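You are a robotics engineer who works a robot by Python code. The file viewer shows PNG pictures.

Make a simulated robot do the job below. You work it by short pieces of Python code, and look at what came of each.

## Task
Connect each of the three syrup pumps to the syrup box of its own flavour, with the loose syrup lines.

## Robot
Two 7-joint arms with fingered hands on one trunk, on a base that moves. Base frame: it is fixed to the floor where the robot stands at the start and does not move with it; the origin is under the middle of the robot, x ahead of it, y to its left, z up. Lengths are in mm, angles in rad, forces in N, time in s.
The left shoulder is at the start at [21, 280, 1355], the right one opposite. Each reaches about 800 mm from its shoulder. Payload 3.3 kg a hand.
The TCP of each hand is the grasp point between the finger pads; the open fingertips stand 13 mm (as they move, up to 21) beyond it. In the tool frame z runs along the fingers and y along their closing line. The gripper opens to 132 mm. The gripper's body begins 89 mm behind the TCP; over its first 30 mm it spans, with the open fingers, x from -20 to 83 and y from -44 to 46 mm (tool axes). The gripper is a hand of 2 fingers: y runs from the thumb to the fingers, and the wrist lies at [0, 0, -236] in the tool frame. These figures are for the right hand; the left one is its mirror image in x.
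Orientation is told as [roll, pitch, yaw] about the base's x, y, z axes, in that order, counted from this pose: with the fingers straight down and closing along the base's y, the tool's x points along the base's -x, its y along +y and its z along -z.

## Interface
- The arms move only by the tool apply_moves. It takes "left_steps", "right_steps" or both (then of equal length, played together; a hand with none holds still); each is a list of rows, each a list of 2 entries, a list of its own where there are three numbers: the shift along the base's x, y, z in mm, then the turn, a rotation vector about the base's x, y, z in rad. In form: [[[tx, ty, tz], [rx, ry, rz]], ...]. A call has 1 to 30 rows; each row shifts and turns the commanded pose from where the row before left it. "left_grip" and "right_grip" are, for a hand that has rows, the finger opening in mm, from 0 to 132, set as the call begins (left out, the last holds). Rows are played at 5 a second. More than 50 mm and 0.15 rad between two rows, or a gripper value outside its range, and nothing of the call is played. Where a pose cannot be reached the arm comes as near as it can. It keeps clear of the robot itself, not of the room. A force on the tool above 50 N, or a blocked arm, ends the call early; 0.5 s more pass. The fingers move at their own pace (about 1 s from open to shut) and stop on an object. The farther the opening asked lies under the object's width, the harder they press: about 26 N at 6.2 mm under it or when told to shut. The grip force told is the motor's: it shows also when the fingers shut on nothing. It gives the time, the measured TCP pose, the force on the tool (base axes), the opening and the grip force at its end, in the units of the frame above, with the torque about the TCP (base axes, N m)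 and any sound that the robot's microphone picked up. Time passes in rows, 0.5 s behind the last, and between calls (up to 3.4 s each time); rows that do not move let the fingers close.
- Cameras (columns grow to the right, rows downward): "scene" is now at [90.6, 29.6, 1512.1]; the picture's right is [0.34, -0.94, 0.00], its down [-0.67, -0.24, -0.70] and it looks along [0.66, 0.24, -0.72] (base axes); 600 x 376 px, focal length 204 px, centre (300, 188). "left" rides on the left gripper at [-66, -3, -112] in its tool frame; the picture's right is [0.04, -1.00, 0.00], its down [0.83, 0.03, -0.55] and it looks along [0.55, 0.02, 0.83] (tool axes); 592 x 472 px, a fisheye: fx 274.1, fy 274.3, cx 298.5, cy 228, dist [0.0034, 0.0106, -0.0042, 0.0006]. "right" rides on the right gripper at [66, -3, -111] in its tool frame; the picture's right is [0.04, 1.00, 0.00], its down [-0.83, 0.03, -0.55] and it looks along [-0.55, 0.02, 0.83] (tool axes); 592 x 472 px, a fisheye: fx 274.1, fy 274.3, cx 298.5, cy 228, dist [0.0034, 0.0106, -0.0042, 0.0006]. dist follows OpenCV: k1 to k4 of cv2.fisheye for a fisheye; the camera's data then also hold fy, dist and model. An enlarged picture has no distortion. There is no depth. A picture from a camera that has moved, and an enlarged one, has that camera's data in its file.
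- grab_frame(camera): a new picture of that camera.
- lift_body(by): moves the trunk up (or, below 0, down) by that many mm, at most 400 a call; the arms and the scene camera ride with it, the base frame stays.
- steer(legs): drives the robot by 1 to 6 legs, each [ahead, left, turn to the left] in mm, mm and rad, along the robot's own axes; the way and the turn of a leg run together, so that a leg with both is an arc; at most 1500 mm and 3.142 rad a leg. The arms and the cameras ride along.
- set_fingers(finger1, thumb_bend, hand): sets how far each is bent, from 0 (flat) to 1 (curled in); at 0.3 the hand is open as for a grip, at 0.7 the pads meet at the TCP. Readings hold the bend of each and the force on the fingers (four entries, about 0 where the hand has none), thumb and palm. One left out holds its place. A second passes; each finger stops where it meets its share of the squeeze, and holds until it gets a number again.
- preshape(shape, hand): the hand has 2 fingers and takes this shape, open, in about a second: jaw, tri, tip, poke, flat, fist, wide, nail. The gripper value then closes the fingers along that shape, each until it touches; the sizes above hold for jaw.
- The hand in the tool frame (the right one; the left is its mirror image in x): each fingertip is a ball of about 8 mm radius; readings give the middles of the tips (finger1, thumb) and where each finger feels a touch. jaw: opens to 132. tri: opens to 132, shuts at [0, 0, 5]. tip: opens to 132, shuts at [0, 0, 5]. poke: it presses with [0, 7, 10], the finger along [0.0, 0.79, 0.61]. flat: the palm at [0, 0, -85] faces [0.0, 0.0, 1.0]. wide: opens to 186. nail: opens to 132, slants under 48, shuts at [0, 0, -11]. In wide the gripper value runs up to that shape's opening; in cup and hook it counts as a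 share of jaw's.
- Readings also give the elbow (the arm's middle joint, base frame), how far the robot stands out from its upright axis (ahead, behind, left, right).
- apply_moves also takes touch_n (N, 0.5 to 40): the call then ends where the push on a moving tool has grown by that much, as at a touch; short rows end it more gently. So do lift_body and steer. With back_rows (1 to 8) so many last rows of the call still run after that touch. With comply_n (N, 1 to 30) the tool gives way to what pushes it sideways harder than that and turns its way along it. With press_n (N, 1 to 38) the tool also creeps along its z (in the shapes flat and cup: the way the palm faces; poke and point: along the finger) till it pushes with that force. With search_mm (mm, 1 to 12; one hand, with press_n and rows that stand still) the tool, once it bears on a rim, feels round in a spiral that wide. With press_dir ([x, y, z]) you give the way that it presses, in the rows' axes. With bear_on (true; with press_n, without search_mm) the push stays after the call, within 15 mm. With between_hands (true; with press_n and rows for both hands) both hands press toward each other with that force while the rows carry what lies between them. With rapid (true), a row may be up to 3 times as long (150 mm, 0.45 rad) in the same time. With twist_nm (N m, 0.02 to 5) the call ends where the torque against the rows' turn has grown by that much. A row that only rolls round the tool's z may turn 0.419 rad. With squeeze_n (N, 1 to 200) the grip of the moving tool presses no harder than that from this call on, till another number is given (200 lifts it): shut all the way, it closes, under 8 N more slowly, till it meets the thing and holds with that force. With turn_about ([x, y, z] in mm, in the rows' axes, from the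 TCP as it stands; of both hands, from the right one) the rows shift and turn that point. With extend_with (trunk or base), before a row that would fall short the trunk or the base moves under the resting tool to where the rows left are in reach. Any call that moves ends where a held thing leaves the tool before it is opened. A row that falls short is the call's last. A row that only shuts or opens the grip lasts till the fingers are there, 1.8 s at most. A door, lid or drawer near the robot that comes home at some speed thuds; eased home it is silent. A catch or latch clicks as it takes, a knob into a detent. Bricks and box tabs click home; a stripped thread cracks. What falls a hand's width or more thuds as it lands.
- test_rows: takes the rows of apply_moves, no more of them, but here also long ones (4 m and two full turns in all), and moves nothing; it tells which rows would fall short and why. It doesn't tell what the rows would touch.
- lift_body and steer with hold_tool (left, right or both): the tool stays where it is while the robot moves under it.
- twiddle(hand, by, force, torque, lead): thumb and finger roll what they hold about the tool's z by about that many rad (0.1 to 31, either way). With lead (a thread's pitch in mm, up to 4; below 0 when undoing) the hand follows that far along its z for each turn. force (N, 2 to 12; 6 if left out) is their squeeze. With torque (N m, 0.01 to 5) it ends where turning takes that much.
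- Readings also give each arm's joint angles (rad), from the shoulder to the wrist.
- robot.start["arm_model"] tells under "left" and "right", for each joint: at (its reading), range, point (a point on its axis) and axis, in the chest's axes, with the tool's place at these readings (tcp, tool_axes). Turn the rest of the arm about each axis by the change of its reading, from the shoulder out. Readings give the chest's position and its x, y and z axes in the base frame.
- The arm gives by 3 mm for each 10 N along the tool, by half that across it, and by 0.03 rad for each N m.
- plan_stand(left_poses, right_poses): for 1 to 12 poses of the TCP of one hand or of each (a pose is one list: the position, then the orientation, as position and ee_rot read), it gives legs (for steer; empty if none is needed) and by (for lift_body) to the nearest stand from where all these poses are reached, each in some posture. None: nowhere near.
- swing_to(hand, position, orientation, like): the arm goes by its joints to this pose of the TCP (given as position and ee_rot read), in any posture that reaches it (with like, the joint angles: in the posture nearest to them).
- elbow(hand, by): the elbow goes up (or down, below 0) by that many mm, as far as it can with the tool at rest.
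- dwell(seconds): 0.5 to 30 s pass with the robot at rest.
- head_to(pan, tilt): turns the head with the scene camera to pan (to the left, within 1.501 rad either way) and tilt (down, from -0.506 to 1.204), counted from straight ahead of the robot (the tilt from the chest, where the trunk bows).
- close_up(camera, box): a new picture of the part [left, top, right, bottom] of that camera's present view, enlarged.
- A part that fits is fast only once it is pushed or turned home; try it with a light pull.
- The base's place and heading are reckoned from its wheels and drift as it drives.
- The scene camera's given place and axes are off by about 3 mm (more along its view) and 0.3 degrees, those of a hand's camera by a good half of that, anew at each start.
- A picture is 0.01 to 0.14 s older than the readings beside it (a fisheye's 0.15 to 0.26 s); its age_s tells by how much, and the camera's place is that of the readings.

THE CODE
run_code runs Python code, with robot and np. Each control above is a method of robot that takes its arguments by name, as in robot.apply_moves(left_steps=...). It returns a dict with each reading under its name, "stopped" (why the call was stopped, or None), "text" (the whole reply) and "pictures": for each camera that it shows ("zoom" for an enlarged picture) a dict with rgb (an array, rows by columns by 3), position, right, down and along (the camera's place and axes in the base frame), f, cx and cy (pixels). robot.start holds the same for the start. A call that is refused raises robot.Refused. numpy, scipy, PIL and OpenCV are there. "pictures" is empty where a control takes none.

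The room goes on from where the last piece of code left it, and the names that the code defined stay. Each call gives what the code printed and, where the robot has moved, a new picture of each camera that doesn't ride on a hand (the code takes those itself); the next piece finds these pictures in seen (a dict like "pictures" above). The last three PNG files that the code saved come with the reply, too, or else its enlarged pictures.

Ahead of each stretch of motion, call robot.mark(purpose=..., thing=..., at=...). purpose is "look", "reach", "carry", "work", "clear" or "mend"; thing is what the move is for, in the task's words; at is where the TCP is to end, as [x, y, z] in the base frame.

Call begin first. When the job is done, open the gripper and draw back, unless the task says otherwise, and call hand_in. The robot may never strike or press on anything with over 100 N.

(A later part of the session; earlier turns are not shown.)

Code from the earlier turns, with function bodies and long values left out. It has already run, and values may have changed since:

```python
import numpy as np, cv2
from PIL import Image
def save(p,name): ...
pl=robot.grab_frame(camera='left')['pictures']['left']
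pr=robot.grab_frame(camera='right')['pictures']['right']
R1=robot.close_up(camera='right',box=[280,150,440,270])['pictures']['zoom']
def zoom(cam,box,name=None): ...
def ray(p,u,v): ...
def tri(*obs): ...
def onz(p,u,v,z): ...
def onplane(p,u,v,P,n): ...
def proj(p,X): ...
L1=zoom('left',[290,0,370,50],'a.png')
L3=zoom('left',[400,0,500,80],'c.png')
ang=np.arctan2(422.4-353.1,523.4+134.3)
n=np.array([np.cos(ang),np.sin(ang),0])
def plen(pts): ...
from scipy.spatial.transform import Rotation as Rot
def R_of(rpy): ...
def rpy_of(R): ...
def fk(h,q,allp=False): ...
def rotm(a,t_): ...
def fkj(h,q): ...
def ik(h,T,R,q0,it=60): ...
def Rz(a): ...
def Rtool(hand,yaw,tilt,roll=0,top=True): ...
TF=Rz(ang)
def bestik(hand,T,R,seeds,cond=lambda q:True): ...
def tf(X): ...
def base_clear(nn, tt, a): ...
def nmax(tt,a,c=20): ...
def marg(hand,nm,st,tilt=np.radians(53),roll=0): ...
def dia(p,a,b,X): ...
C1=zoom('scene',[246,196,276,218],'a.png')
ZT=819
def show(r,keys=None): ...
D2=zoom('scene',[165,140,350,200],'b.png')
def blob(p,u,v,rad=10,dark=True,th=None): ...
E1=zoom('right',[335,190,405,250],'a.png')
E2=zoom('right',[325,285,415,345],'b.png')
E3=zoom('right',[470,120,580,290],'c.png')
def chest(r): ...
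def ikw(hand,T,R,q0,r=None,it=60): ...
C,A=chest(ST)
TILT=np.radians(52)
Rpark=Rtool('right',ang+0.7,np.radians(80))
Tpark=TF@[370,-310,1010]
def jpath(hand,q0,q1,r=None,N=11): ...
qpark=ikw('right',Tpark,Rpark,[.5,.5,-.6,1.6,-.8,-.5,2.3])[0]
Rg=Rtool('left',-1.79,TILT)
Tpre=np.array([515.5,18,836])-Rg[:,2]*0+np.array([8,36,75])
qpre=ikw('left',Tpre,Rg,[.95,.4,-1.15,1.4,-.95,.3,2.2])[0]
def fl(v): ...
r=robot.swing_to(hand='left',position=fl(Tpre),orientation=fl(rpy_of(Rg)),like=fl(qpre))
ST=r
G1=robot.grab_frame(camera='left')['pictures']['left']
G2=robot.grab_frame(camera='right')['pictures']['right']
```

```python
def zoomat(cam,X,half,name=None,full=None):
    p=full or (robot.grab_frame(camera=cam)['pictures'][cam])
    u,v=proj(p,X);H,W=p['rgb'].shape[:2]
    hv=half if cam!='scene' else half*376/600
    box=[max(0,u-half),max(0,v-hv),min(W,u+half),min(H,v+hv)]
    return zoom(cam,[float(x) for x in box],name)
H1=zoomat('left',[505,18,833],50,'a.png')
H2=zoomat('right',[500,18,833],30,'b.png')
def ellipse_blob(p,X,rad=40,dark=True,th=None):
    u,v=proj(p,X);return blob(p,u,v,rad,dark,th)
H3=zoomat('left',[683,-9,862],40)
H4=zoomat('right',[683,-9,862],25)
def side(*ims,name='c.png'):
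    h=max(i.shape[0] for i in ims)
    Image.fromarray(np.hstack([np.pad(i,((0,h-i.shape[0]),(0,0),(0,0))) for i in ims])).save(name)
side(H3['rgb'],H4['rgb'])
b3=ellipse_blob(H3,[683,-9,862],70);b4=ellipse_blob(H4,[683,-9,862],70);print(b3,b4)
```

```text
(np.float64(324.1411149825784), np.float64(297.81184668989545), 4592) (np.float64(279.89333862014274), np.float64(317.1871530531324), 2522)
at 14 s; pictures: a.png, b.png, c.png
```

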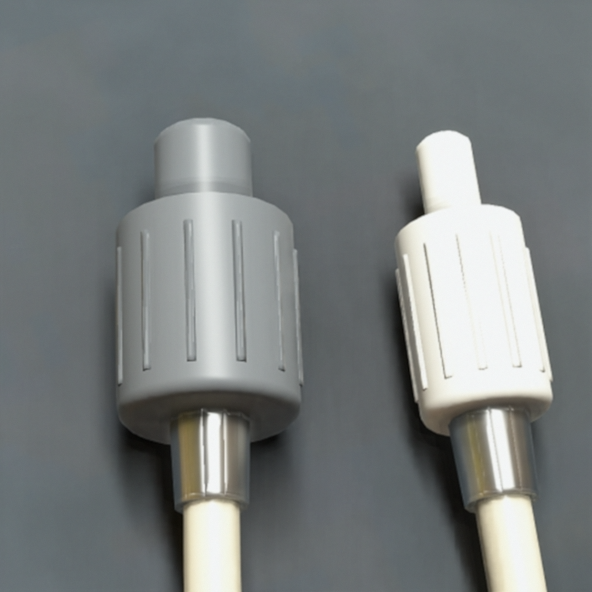

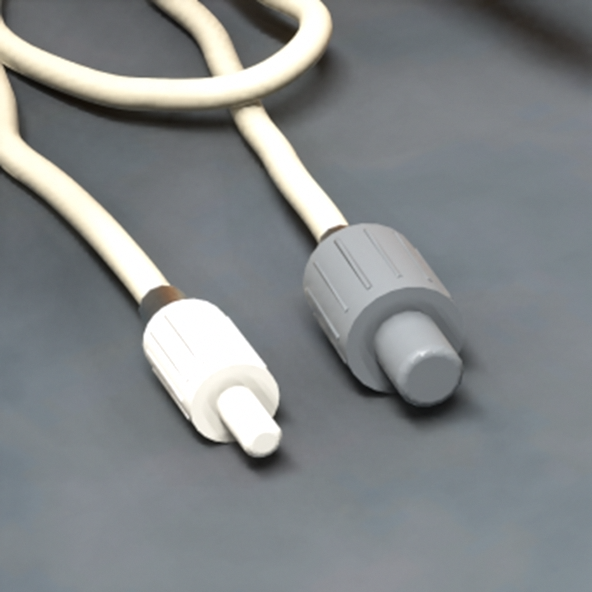

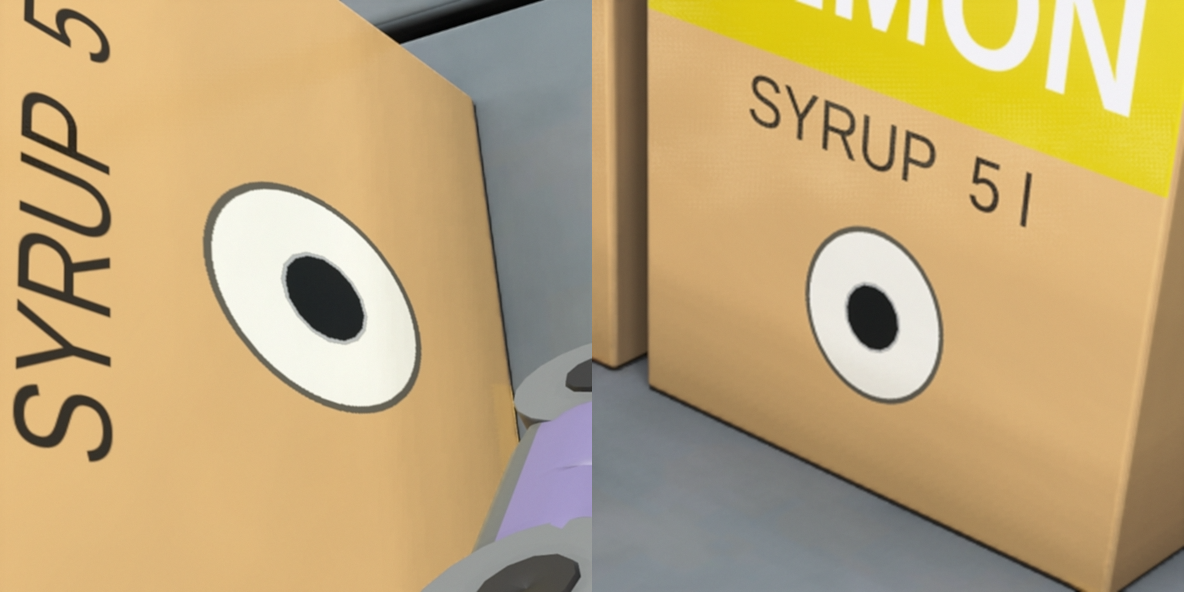

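```python
print('spout L/R',tri((H3,*b3[:2]),(H4,*b4[:2])), tri((H3,*b3[:2]),(H4,*b4[:2]),(E2,237.5,270)))
print('box corner',tri((H3,474,103),(H4,1113-592,592)), 'other', tri((H4,650-592,386),(E2,428,110)))
DIM=dict(g=dict(r=13,L=28,rs=7,Ls=14),w=dict(r=9.3,L=28,rs=4,Ls=14))
def circ(c,d,r,N=48):
    d=np.array(d)/np.linalg.norm(d);a=np.cross(d,[0.01,0.02,1]);a/=np.linalg.norm(a);b=np.cross(d,a)
    return [c+r*(np.cos(x)*a+np.sin(x)*b) for x in np.linspace(0,2*np.pi,N)]
def overlay(p,items,img=None):
    im=(p['rgb'] if img is None else img).copy()
    for kind,c,d in items:
        c=np.array(c,float);d=np.array(d,float);d/=np.linalg.norm(d)
        if kind in DIM:
            D=DIM[kind];cs=[(-D['L']/2,D['r']),(D['L']/2,D['r']),(D['L']/2+D['Ls'],D['rs']),(-D['L']/2-12,5)]
        else: cs=[(0,kind)]
        for s,rr in cs:
            pts=np.array([proj(p,x) for x in circ(c+s*d,d,rr)])
            cv2.polylines(im,[np.round(pts*16).astype(np.int32)],True,(255,0,0),1,cv2.LINE_AA,4)
    return im
print('Bg',tri((H1,208,315),(H2,385,308)),'tip',tri((H1,203,150),(H2,432,378)))
print('Bw',tri((H1,472,318),(H2,211,369)),'tip',tri((H1,443,148),(H2,264,443)))
cg=tri((H1,208,315),(H2,385,308))[0];dg=np.array([np.cos(-1.79),np.sin(-1.79),0])
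side(overlay(H1,[('g',cg,dg)]),overlay(H2,[('g',cg,dg)]))
print(dia(H1,(117,315),(300,315),cg),dia(H1,(155,170),(253,170),cg+21*dg))
```

```text
spout L/R (array([681.89,  -9.09, 862.04]), [3.2, 3.2]) (array([681.96,  -9.39, 862.23]), [3.0, 3.5, 0.6])
box corner (array([691.2 , -80.92, 818.16]), [1.2, 1.2]) other (array([674.35,  61.86, 817.25]), [2.0, 2.0])
Bg (array([515.5 ,  14.91, 828.13]), [0.6, 0.6]) tip (array([509.59, -11.19, 827.67]), [0.7, 0.7])
Bw (array([479.03,  23.45, 824.62]), [0.1, 0.1]) tip (array([474.78,  -4.17, 824.28]), [0.2, 0.2])
26.04839215097866 14.36300974428896
at 14 s; pictures: c.png
```

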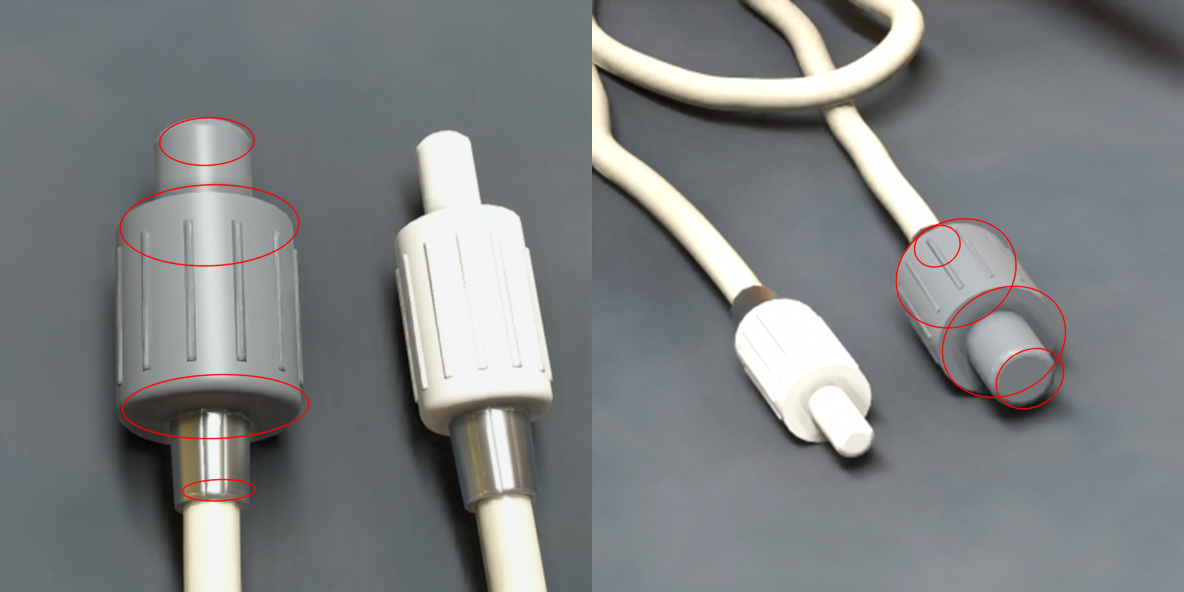

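```python
from scipy.interpolate import PchipInterpolator
from scipy.spatial.transform import Slerp
def pose(hand,r=None):
    r=r or ST;return np.array(r[hand+'_position'],float),R_of(r[hand+'_ee_rot'])
def mkrows(hand,wps,step=35,rstep=0.12,nmin=1,ease=True,start=None):
    T0,Rr0=start or pose(hand)
    Ts=[T0]+[np.array(w[0],float) for w in wps];Rs=[Rr0]
    for w in wps: Rs.append(Rs[-1] if w[1] is None else w[1])
    cost=[max(np.linalg.norm(Ts[i+1]-Ts[i])/step,np.linalg.norm(Rot.from_matrix(Rs[i+1]@Rs[i].T).as_rotvec())/rstep,1e-3) for i in range(len(wps))]
    s=np.r_[0,np.cumsum(cost)];N=max(nmin,int(np.ceil(s[-1]))+(2 if ease and s[-1]>1.5 else 0))
    w=np.ones(N)
    if ease and N>=4: w[0]=.45;w[-1]=.3;w[-2]=.7;w[1]=.85
    u=np.r_[0,np.cumsum(w)];u=u/u[-1]*s[-1];u[-1]=s[-1]
    P=PchipInterpolator(s,np.array(Ts))(u) if len(wps)>1 else np.array([T0+(Ts[1]-T0)*x/s[-1] for x in u])
    Q=Slerp(s,Rot.from_matrix(Rs))(u)
    return [[fl(P[i+1]-P[i]),fl((Q[i+1]*Q[i].inv()).as_rotvec())] for i in range(N)]
def brief(r,hand):
    print({k:r.get(k) for k in ['stopped','time']+[hand+'_'+x for x in ['position','ee_rot','contact_force','wrist_torque','width','gripper_force','fingertips','finger forces','joint angles']]})
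    known=('time','left_','right_','trunk travel','robot x','stands out','chest ','head pan')
    for l in r['text'].split('\n'):
        if not l.startswith(known): print('  >>',l)
def act(hand,rows,grip=None,**kw):
    global ST
    a={hand+'_steps':rows}
    if grip is not None:a[hand+'_grip']=grip
    r=robot.apply_moves(**a,**kw);ST=r;brief(r,hand);return r
def test(hand,rows): 
    r=robot.test_rows(**{hand+'_steps':rows});print(len(rows),'rows:',r['text']);return r
Z6=[[0,0,0],[0,0,0]]
cg=np.array([515.5,15.5,831]);yawg=-1.795
Rg=Rtool('left',yawg,TILT);dg=np.array([np.cos(yawg),np.sin(yawg),0]);lat=np.array([-dg[1],dg[0],0])
print(lat)
Tg=cg+lat*3-dg*3+[0,0,32]
rows=mkrows('left',[(Tg,Rg)],step=20)
test('left',rows)
r=act('left',rows,grip=38)
G1=robot.grab_frame(camera='left')['pictures']['left'];save(G1,'a.png')
H2=zoomat('right',[510,25,845],45,'b.png')
H5=zoomat('scene',[510,25,845],35,'c.png')
```

```text
[ 0.97 -0.22  0.  ]
6 rows: every row is in reach
left fingertips at the last pose, as now bent (base frame): [[590.0, -3.0, 859.0], [445.0, 29.0, 859.0]]
{'stopped': None, 'time': 15.5, 'left_position': [519.4, 16.3, 861.1], 'left_ee_rot': [-0.002, -0.909, -1.792], 'left_contact_force': [0.7, 0.1, 0.4], 'left_wrist_torque': [-0.04, 0.0, 0.01], 'left_width': 51.0, 'left_gripper_force': 0.4, 'left_fingertips': [[0.8, 29.0, 6.4], [-0.1, -38.5, 4.8]], 'left_finger forces': [0.0, 0.1, 0.0, 0.1, 0.0, 0.0], 'left_joint angles': [1.084, 0.689, -1.185, 1.459, -0.955, 0.295, 2.302]}
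  >> left joints allow a turn about the tool's z of: [5.934, -0.873]
at 16 s; pictures: scene, a.png, b.png, c.png
```

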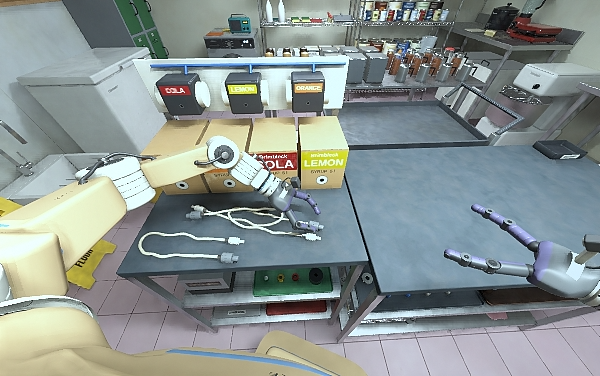

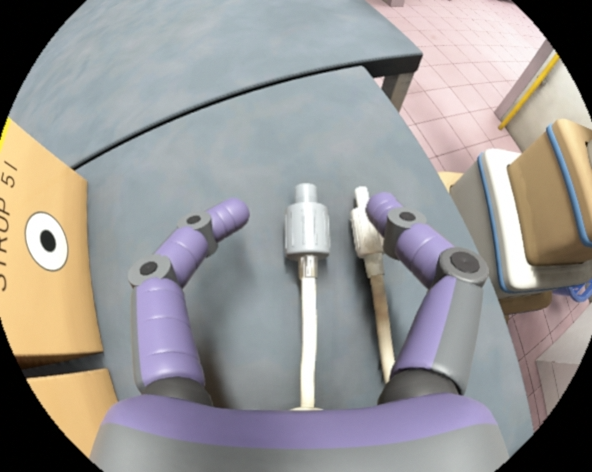

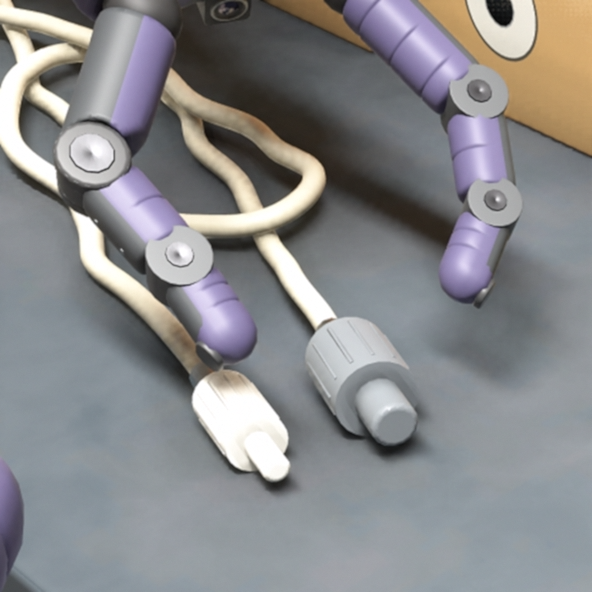

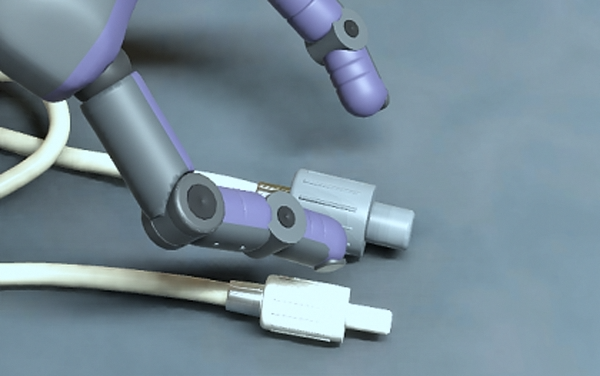

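```python
rr=robot.grab_frame(camera='left');print(rr['text']);G1=rr['pictures']['left'];save(G1,'a.png')
H1=zoom('left',[208,150,408,310],'b.png')
H2=zoomat('right',[510,25,845],45,'c.png')
```

```text
taken
at 16 s; pictures: a.png, b.png, c.png
```

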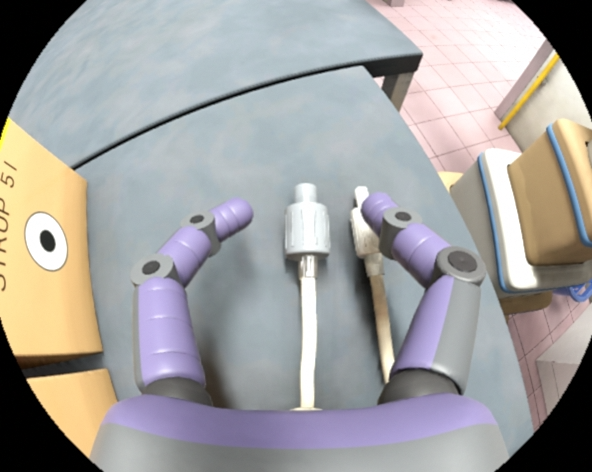

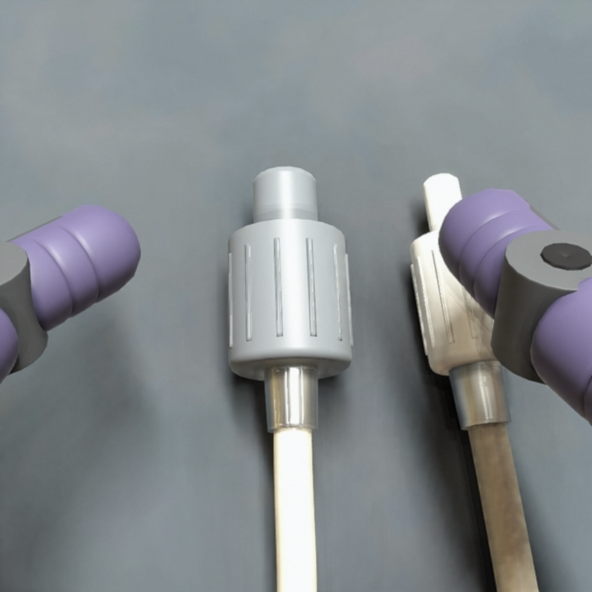

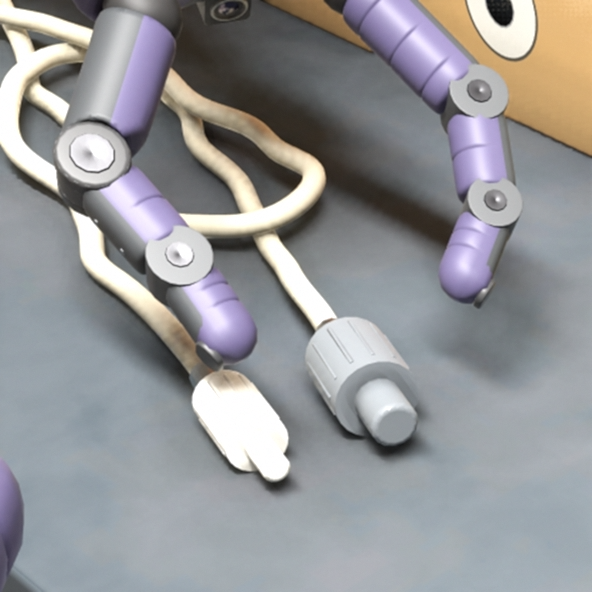

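```python
T,R=pose('left')
def intool(X,hand='left',r=None):
    T,R=pose(hand,r);return R.T@(np.array(X)-T)
for nm,a,b in [('thumb PIP',(G1,461,262),(H2,92,152)),('thumb DIP',(H1,567,257),(H2,180,254)),('thumb tip',(H1,482,232),(H2,226,328)),('fing PIP',(G1,151,267),(H2,479,90)),('fing DIP',(G1,197,219),(H2,494,200)),('fing tip',(H1,98,248),(H2,465,272))]:
    X,e=tri(a,b);print(nm,intool(X),e)
print('cam',intool(G1['position']))
print('Bg',tri((H1,291,303),(H2,362,377)),'tip',tri((H1,285,184),(H2,391,424)))
print('Bw tip',tri((H1,441,183),(H2,276,469)))
```

```text
thumb PIP [ -6.16 -57.72 -46.47] [1.2, 1.2]
thumb DIP [ -5.56 -45.6  -13.71] [0.8, 0.8]
thumb tip [  1.44 -39.32   6.82] [0.2, 0.2]
fing PIP [ -4.99  54.06 -43.31] [1.8, 1.8]
fing DIP [-4.87 45.57 -9.5 ] [1.6, 1.6]
fing tip [ 2.29 30.66  7.08] [0.6, 0.6]
cam [ -66.93   -2.68 -112.76]
Bg (array([515.11,  15.99, 827.11]), [0.2, 0.2]) tip (array([508.51, -11.04, 828.46]), [0.7, 0.7])
Bw tip (array([474.16,  -4.01, 825.1 ]), [0.4, 0.4])
at 16 s; pictures: none, as the robot has not moved
```

```python
def bydia(p,a,b,D):
    o,d1=ray(p,*a);o,d2=ray(p,*b);h=np.arccos(d1@d2)/2;d=(d1+d2)/np.linalg.norm(d1+d2);return o+d*D/2/np.sin(h)
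print(bydia(H1,(229,303),(352,303),26))
cg=np.array([515.2,15.8,829.5]);yawg=-1.805
dg=np.array([np.cos(yawg),np.sin(yawg),0])
Rg=Rtool('left',yawg,TILT,np.radians(-12))
print(Rg)
Tg=cg-dg*1-Rg[:,2]*6+Rg[:,1]*7+[0,0,19]
print(Tg)
rows=mkrows('left',[(Tg,Rg)],step=10,rstep=.07)
r=act('left',rows+[Z6])
H1=zoom('left',[208,150,408,310],'b.png')
H2=zoomat('right',[510,25,840],40,'c.png')
```

```text
[515.38  17.27 831.12]
[[-0.02  0.95 -0.31]
 [ 0.64 -0.23 -0.74]
 [-0.77 -0.21 -0.6 ]]
[523.94  19.6  850.66]
{'stopped': None, 'time': 17.1, 'left_position': [523.9, 19.7, 851.1], 'left_ee_rot': [-0.328, -0.876, -1.543], 'left_contact_force': [0.0, -0.5, 0.4], 'left_wrist_torque': [0.01, -0.04, 0.0], 'left_width': 38.7, 'left_gripper_force': 0.0, 'left_fingertips': [[0.7, 27.0, 4.9], [-0.6, -26.4, 4.2]], 'left_finger forces': [0.0, 0.1, 0.1, 0.0, 0.0, 0.0], 'left_joint angles': [1.178, 0.564, -1.271, 1.145, -1.101, 0.497, 2.281]}
  >> left joints allow a turn about the tool's z of: [6.109, -0.873]
at 17 s; pictures: scene, b.png, c.png
```

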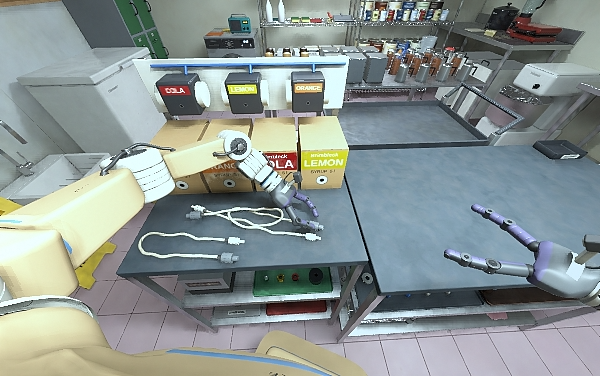

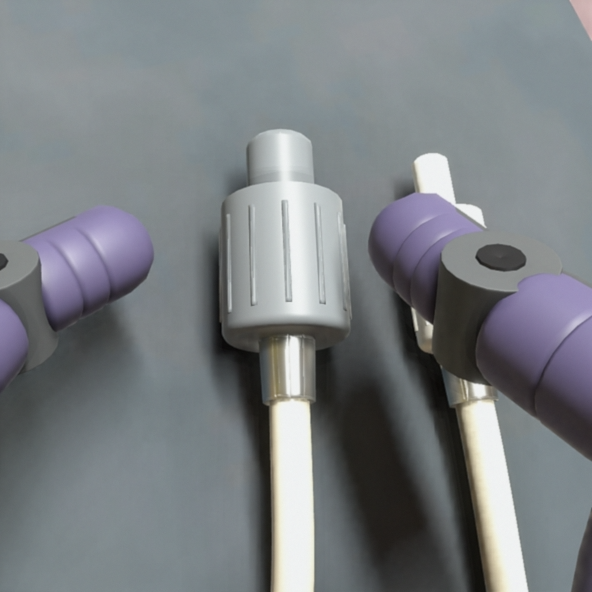

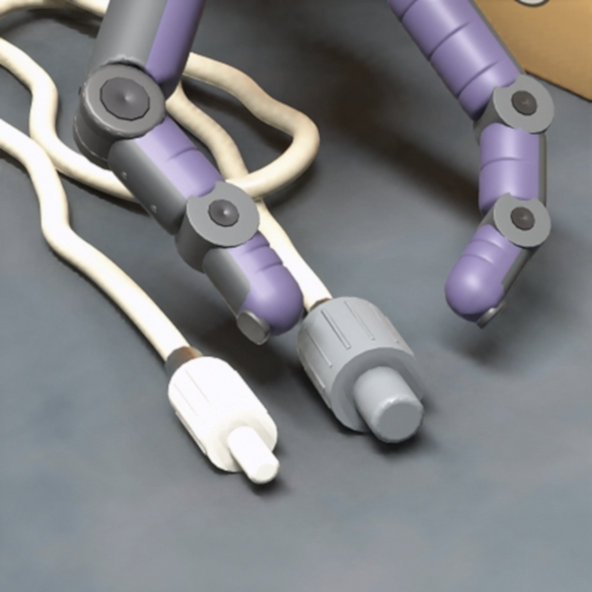

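```python
T,R=pose('left')
tips=[T+R@np.array(x) for x in ST['left_fingertips']];print(tips)
im1=H1['rgb'].copy();im2=H2['rgb'].copy()
def drawball(p,im,X,rad=8.):
    d=X-p['position'];pts=np.array([proj(p,x) for x in circ(X,d,rad)])
    cv2.polylines(im,[np.round(pts*16).astype(np.int32)],True,(0,255,0),1,cv2.LINE_AA,4)
for X in tips: drawball(H1,im1,X);drawball(H2,im2,X)
c1=bydia(H1,(219,270),(348,266),26);print(c1,intool(c1))
c2=tri((H1,283,268),(H2,363,362));print(c2)
side(overlay(H1,[('g',c2[0],dg)],im1),overlay(H2,[('g',c2[0],dg)],im2))
```

```text
[array([548.15,  10.57, 842.02]), array([497.48,  22.06, 854.46])]
[514.56  17.08 830.89] [14.02 -4.15 17.  ]
(array([514.73,  15.83, 828.38]), [0.9, 0.9])
at 17 s; pictures: c.png
```

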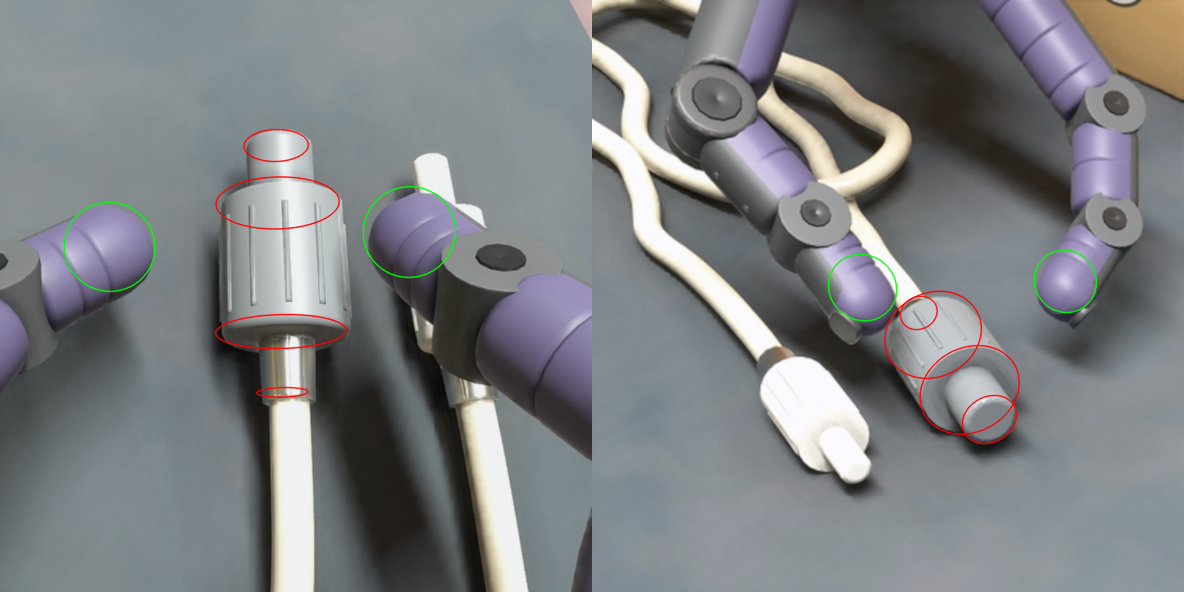

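```python
lat=np.array([-dg[1],dg[0],0])
rows=[[fl(-lat*1.8+[0,0,-3.5]),[0,0,0]]]*2+[[[0,0,-3],[0,0,0]]]*2+[[[0,0,-1.5],[0,0,0]]]*5
r=act('left',rows,touch_n=2.0)
T,R=pose('left');print([T+R@np.array(x) for x in ST['left_fingertips']])
H1=zoom('left',[208,150,408,310])
H2=zoomat('right',[510,25,840],40);side(H1['rgb'],H2['rgb'])
```

```text
{'stopped': "stopped in row 7 (left hand): the force on the tool changed by as much as was asked; the commanded pose now lies on the row's line, as far along as the tool got", 'time': 19.0, 'left_position': [519.8, 18.9, 837.7], 'left_ee_rot': [-0.326, -0.88, -1.547], 'left_contact_force': [0.0, 0.4, 1.3], 'left_wrist_torque': [0.0, -0.05, 0.02], 'left_width': 38.9, 'left_gripper_force': 0.1, 'left_fingertips': [[0.7, 27.0, 4.9], [-0.6, -26.4, 4.2]], 'left_finger forces': [1.3, 0.1, 0.0, 0.1, 0.0, 0.0], 'left_joint angles': [1.152, 0.555, -1.276, 1.129, -1.082, 0.494, 2.257]}
  >> left joints allow a turn about the tool's z of: [6.109, -1.047]
  >> stopped in row 7 (left hand): the force on the tool changed by as much as was asked; the commanded pose now lies on the row's line, as far along as the tool got
[array([544.03,   9.68, 828.69]), array([493.38,  21.34, 841.01])]
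at 19 s; pictures: scene, c.png
```

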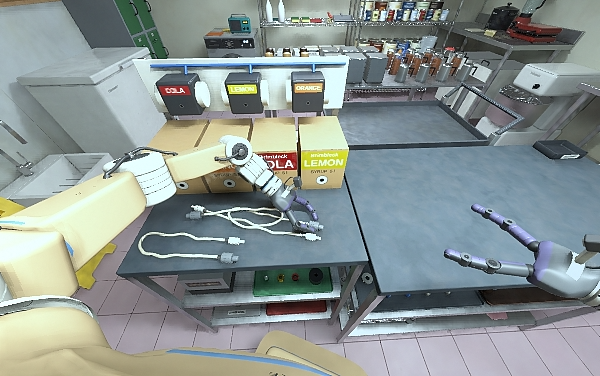

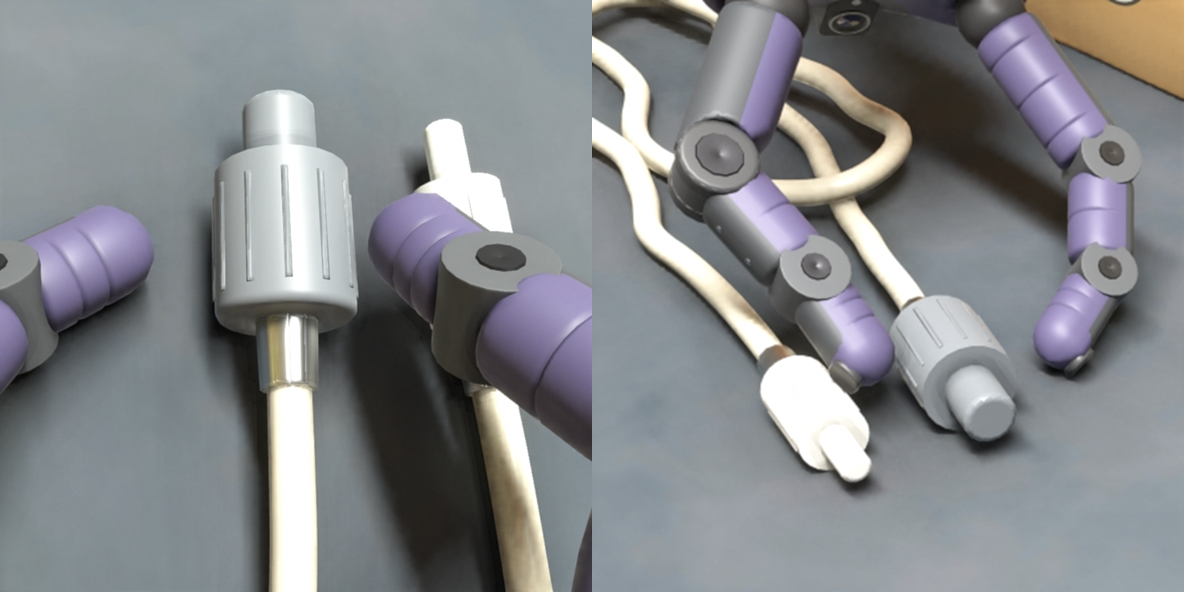

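```python
c1=bydia(H1,(211.5,240),(355,234),26.6);print(c1,intool(c1))
c1=bydia(H1,(215,240),(351,234),25.4);print(c1,intool(c1))
c1=bydia(H1,(243,120),(315,117),14);print(c1,intool(c1))
# two left-camera views of the same corner features (ferrule end)
print(tri((H1,292,389),(G1,309,277)))
H6=zoomat('scene',[515,16,835],22,'a.png')
H7=zoom('left',[268,180,348,260],'b.png')
```

```text
[515.41  14.89 829.97] [ 3.47 -1.71  8.95]
[515.18  14.56 829.08] [ 3.96 -1.67  9.8 ]
[510.14  -8.85 831.26] [-12.56  -1.67  27.28]
(array([521.17,  42.47, 829.64]), [0.3, 0.3])
at 19 s; pictures: a.png, b.png
```

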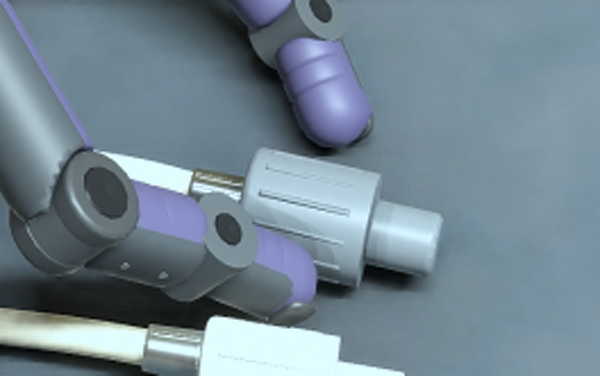

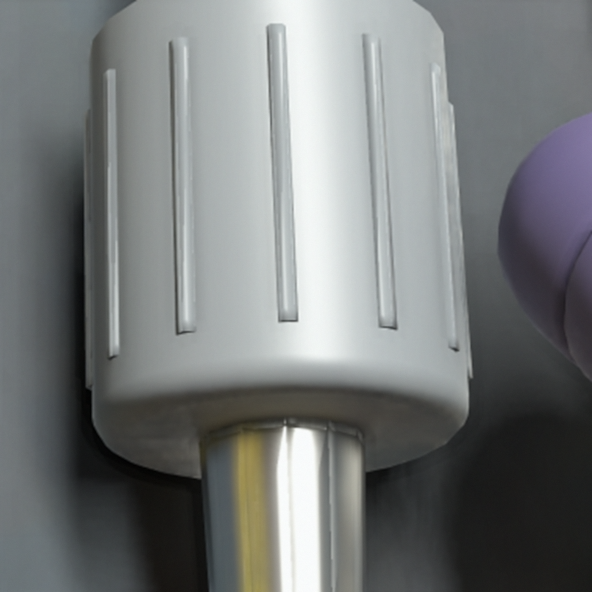

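```python
T,R=pose('left');tipf=T+R@np.array(ST['left_fingertips'][0])
Q=Rot.from_rotvec(dg*np.radians(5.5)).as_matrix()
Tn=tipf+Q@(T-tipf)-lat*2.0+dg*1.5+[0,0,0.2]
print(Tn-T)
rows=mkrows('left',[(Tn,Q@R)],nmin=3,ease=False)
r=act('left',rows+[Z6]*4,grip=0)
T,R=pose('left');print([T+R@np.array(x) for x in ST['left_fingertips']])
H1=zoom('left',[208,150,408,310])
H2=zoomat('right',[510,25,840],40);side(H1['rgb'],H2['rgb'])
```

```text
[-3.02 -0.82 -2.31]
{'stopped': None, 'time': 20.9, 'left_position': [517.0, 20.2, 835.5], 'left_ee_rot': [-0.18, -0.897, -1.658], 'left_contact_force': [-0.6, 0.1, -0.2], 'left_wrist_torque': [0.0, -0.01, -0.01], 'left_width': 22.0, 'left_gripper_force': 26.0, 'left_fingertips': [[-0.3, 16.9, 5.3], [0.3, -16.6, 2.9]], 'left_finger forces': [24.2, 0.0, 0.0, 0.0, 24.2, 0.1], 'left_joint angles': [1.094, 0.614, -1.229, 1.269, -1.016, 0.396, 2.253]}
  >> left joints allow a turn about the tool's z of: [5.934, -1.047]
[array([532.04,  12.23, 830.59]), array([500.24,  21.95, 835.34])]
at 21 s; pictures: scene, c.png
```

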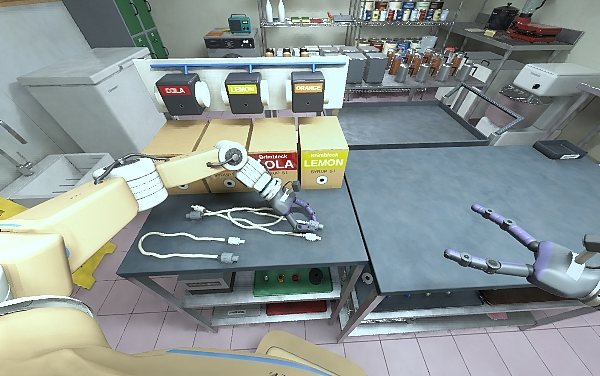

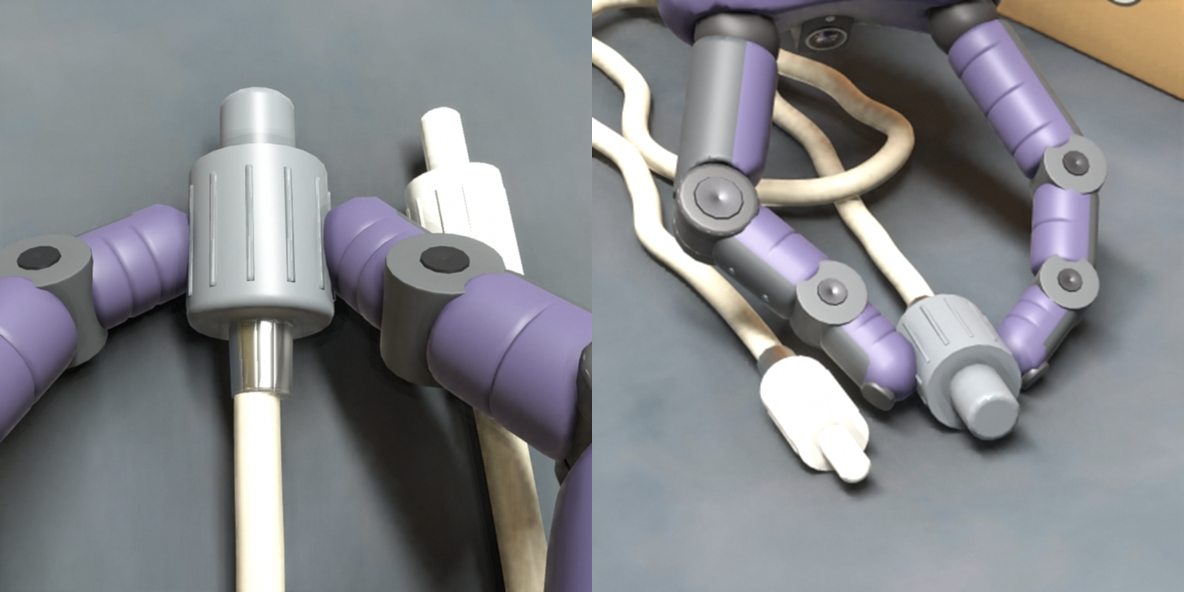

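```python
T,R=pose('left')
cb=bydia(H1,(189,240),(331,236),26.2);tp=bydia(H1,(220,118),(295,115),14);print(cb,intool(cb),tp,intool(tp))
c_tool=intool(cb);d_tool=R.T@dg;print(c_tool,d_tool)
SP={'lemon':np.array([682.,-9.2,862.])}
def align(Rguess,d_tool,dw):
    a=Rguess@d_tool;v=np.cross(a,dw);s=np.linalg.norm(v)
    return Rot.from_rotvec(v/s*np.arctan2(s,a@dw)).as_matrix()@Rguess if s>1e-9 else Rguess
Ri=align(Rtool('left',ang,TILT,np.radians(-12)),d_tool,n)
Ti=SP['lemon']-n*(28+25)-Ri@c_tool
def mixR(Ra,Rb,s): return Slerp([0,1],Rot.from_matrix([Ra,Rb]))([s])[0].as_matrix()
wps=[(T+[4,-3,22],mixR(R,Ri,0.06)),(np.array([575,-14,872]),mixR(R,Ri,0.6)),(Ti,Ri)]
rows=mkrows('left',wps,step=25,rstep=0.11)
print(Ti);t_=test('left',rows)
print(ikw('left',Ti,Ri,[.8,.1,-.6,1.4,-.2,-1.35,2.4]))
```

```text
[517.91  13.61 827.22] [2.43 3.29 9.8 ] [513.33  -7.88 833.29] [-15.93   3.01  23.32]
[2.43 3.29 9.8 ] [-0.62 -0.01  0.79]
[623.3  -16.99 870.48]
20 rows: every row is in reach
left fingertips at the last pose, as now bent (base frame): [[625.0, -1.0, 863.0], [627.0, -34.0, 872.0]]
(array([ 0.89,  0.1 , -1.43,  1.45,  0.95, -1.5 ,  2.48]), np.float64(6.018400408444979e-13), np.float64(0.5022086987322312), array([385.08, 234.9 , 998.19]))
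at 21 s; pictures: scene
```

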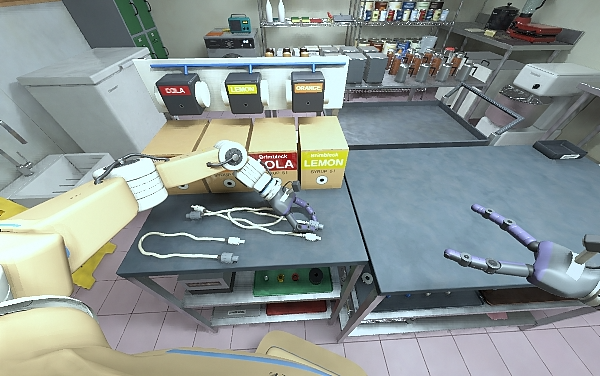

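```python
def camR(p): return np.array([p['right'],p['down'],p['along']]).T
T,R=pose('left')
print(intool(H1['position']),R.T@camR(H1))
T0,R0_=pose('left',robot.start);print(R0_.T@(pl['position']-T0),R0_.T@camR(pl))
H1n=zoom('left',[208,150,408,310]);print(intool(H1n['position']),R.T@camR(H1n),H1n['f'],H1n['cx'],H1n['cy'],H1['f'],H1['cx'],H1['cy'])
print(proj(H1,T+R@[0,0,5]),proj(H1n,T+R@[0,0,5]))
save(H1n,'a.png')
```

```text
[ -66.44   -0.31 -111.33] [[ 0.04  0.83  0.55]
 [-1.    0.03  0.02]
 [-0.   -0.55  0.83]]
[ -65.79   -2.29 -111.66] [[ 0.04  0.83  0.55]
 [-1.    0.03  0.02]
 [ 0.   -0.55  0.83]]
[ -66.44   -0.31 -111.33] [[ 0.04  0.83  0.55]
 [-1.    0.03  0.02]
 [-0.   -0.55  0.83]] 750.6 264.9 289.5 750.6 264.9 289.5
[277.75 238.83] [277.75 238.83]
at 21 s; pictures: a.png
```

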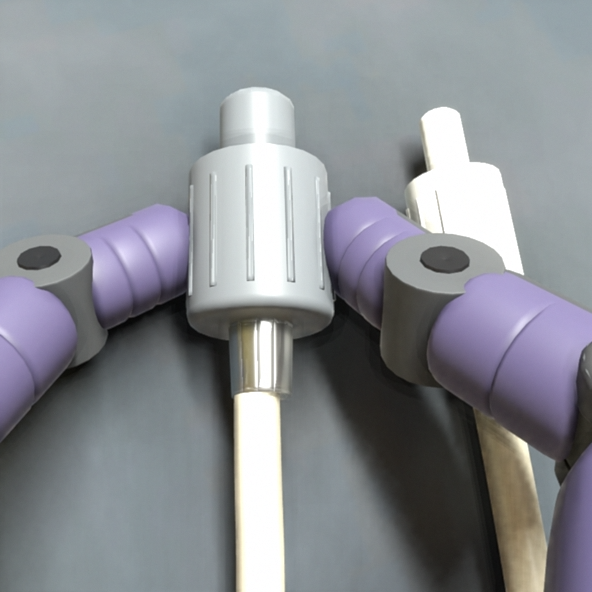

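```python
def orth(M): u,_,v=np.linalg.svd(M);return u@v
MOUNT={'left':(np.array([-66.1,-2.6,-111.9]),orth(R0_.T@camR(pl)+R.T@camR(H1n)))}
T0r,R0r=pose('right',robot.start);print(R0r.T@(pr['position']-T0r), intool(H2['position'],'right'))
MOUNT['right']=(np.array([66.,-2.6,-111.5]),orth(R0r.T@camR(pr)+pose('right')[1].T@camR(H2)))
def toolcam(p,hand):
    q=dict(p);q['position']=MOUNT[hand][0];M=MOUNT[hand][1];q['right'],q['down'],q['along']=M[:,0],M[:,1],M[:,2];return q
def toolpose(p,hand):
    R=orth(camR(p))@MOUNT[hand][1].T;return p['position']-R@MOUNT[hand][0],R
Ht=toolcam(H1,'left')
c_tool=bydia(Ht,(189,240),(331,236),26);tp=bydia(Ht,(220,118),(295,115),14);print(c_tool,tp,toolpose(H1,'left')[0])
Ri=align(Rtool('left',ang,TILT,np.radians(-12)),d_tool,n)
Ti=SP['lemon']-n*(28+25)-Ri@c_tool
wps=[(T+[4,-3,22],mixR(R,Ri,0.06)),(np.array([575,-12,872]),mixR(R,Ri,0.6)),(Ti,Ri)]
rows=mkrows('left',wps,step=25,rstep=0.11)
robot.mark(purpose='carry',thing='grey connector of the syrup line, to the lemon box spout',at=fl(Ti+n*39))
r=act('left',rows+[Z6])
G1=robot.grab_frame(camera='left')['pictures']['left']
H1=zoom('left',[208,80,408,300])
H2=zoomat('right',[650,-12,862],40);side(H1['rgb'],H2['rgb'])
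```

```text
[  65.72   -2.52 -111.96] [  63.73   -3.51 -112.99]
[2.16 1.06 8.35] [-15.68   0.82  22.78] [519.    19.15 835.14]
{'stopped': None, 'time': 25.4, 'left_position': [625.3, -15.3, 869.0], 'left_ee_rot': [-0.329, -0.876, 0.361], 'left_contact_force': [-0.1, -0.1, 1.1], 'left_wrist_torque': [-0.01, -0.03, -0.02], 'left_width': 21.9, 'left_gripper_force': 26.0, 'left_fingertips': [[-0.3, 16.9, 5.3], [0.3, -16.6, 2.9]], 'left_finger forces': [24.8, 0.1, 0.0, 0.0, 23.5, 0.0], 'left_joint angles': [0.913, 0.15, -1.435, 1.506, 0.745, -1.527, 2.676]}
  >> left joints allow a turn about the tool's z of: [6.283, -1.222]
at 26 s; pictures: scene, c.png
```

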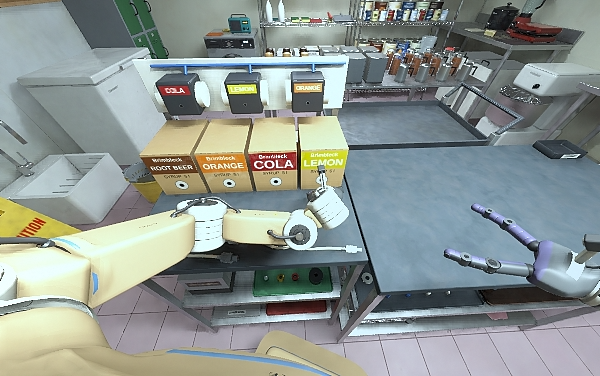

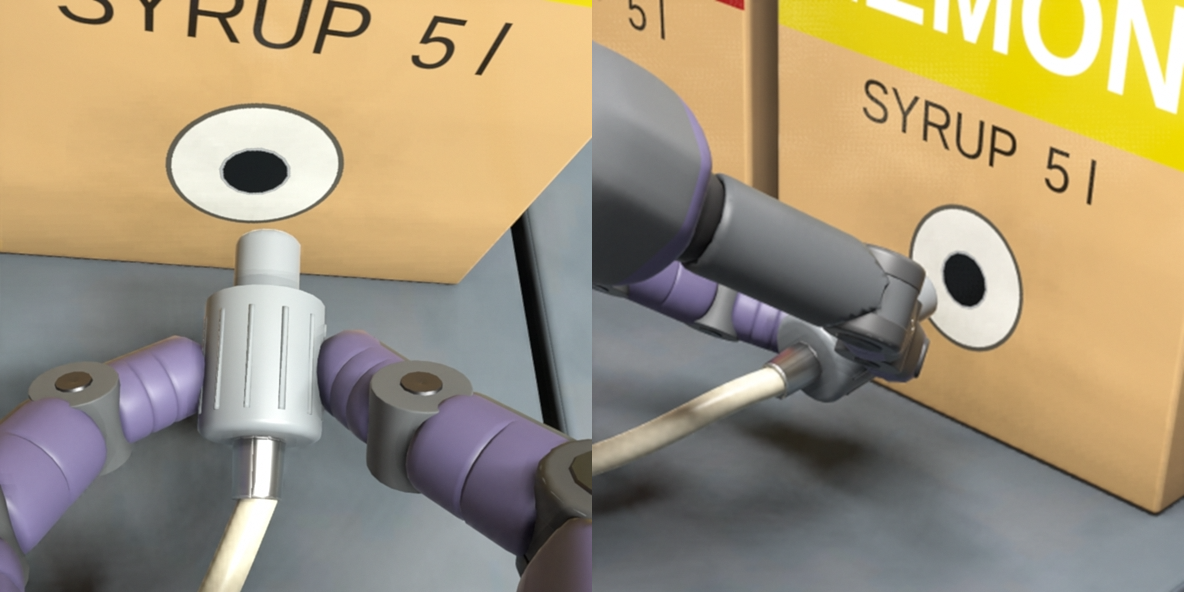

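```python
H1=zoom('left',[248,160,348,280],'a.png')
H2=zoomat('right',[640,-14,860],26,'b.png')
H3=zoom('left',[248,100,348,200])
H6=zoom('scene',[170,160,400,290],'c.png')
```

```text
at 30 s; pictures: a.png, b.png, c.png
```

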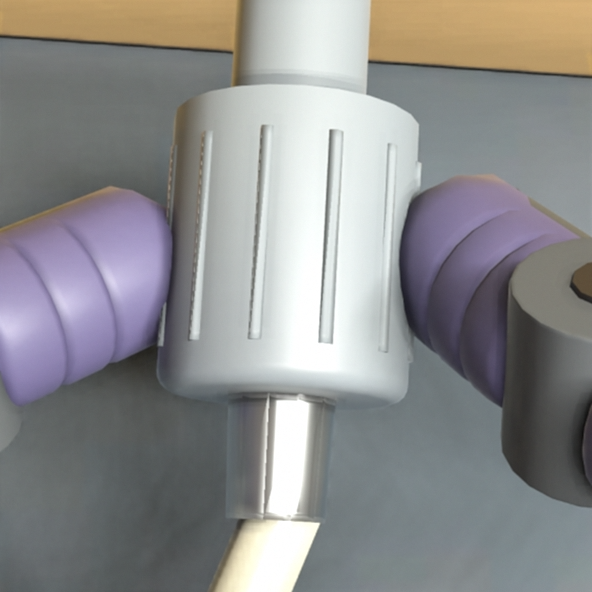

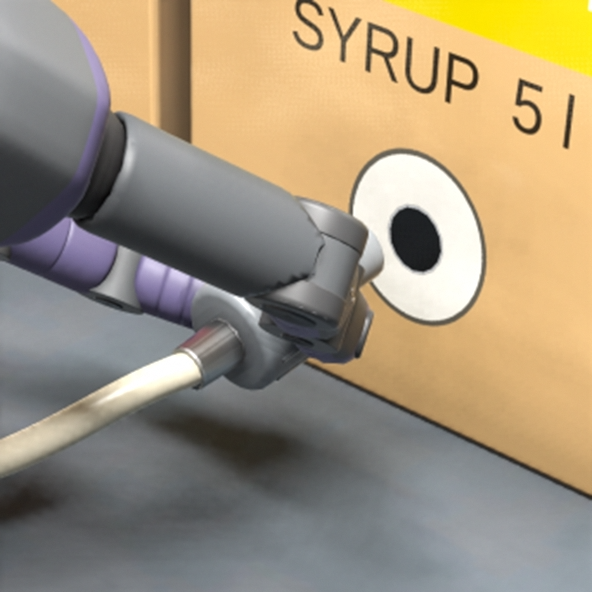

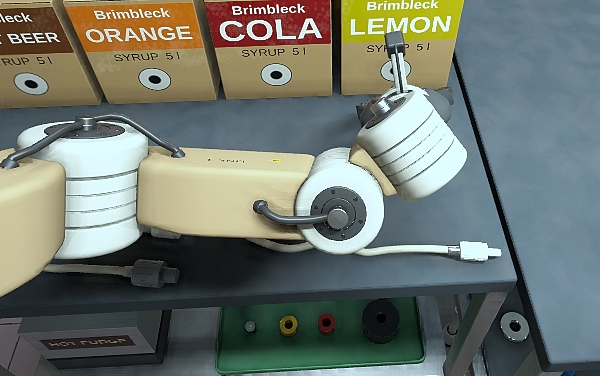

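```python
def dirv(yaw,pit): return np.array([np.cos(yaw)*np.cos(pit),np.sin(yaw)*np.cos(pit),np.sin(pit)])
def res_side(p,u,v,c,d,r):
    o,e=ray(p,u,v);w=np.cross(e,d);return abs((o-c)@w)/np.linalg.norm(w)-r
def res_circ(p,u,v,c,d,s,r):
    # distance (mm) of the ray from the circle
    o,e=ray(p,u,v);P=np.array(circ(c+s*d,d,r,240))-o
    return np.linalg.norm(P-np.outer(P@e,e),axis=1).min()
def res_pt(p,u,v,X):
    o,e=ray(p,u,v);w=X-o;w=w-(w@e)*e;return [w@p['right'],w@p['down']]
T,R=pose('left')
c0=T+R@c_tool;d0=R@d_tool
b=ellipse_blob(H3,SP['lemon'],90);b2=ellipse_blob(H2,SP['lemon'],60);print(b,b2)
print('hole',tri((H3,*b[:2]),(H2,*b2[:2])),tri((H3,*b[:2]),(E2,237.5,270)),onplane(H3,*b[:2],SP['lemon'],n))
side(overlay(H1,[('g',c0,d0)]),overlay(H2,[('g',c0,d0),(8,SP['lemon'],n),(21,SP['lemon'],n)]))
save(dict(rgb=overlay(H3,[('g',c0,d0),(8,SP['lemon'],n),(21,SP['lemon'],n)])),'a.png')
```

```text
(np.float64(269.02673844773443), np.float64(206.31736204576043), 11145) (np.float64(414.9352517985611), np.float64(239.27937649880096), 2502)
hole (array([679.22, -10.57, 861.32]), [0.7, 0.7]) (array([670.61,  -9.86, 871.07]), [0.5, 0.5]) [682.16 -10.72 856.71]
at 30 s; pictures: c.png, a.png
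```

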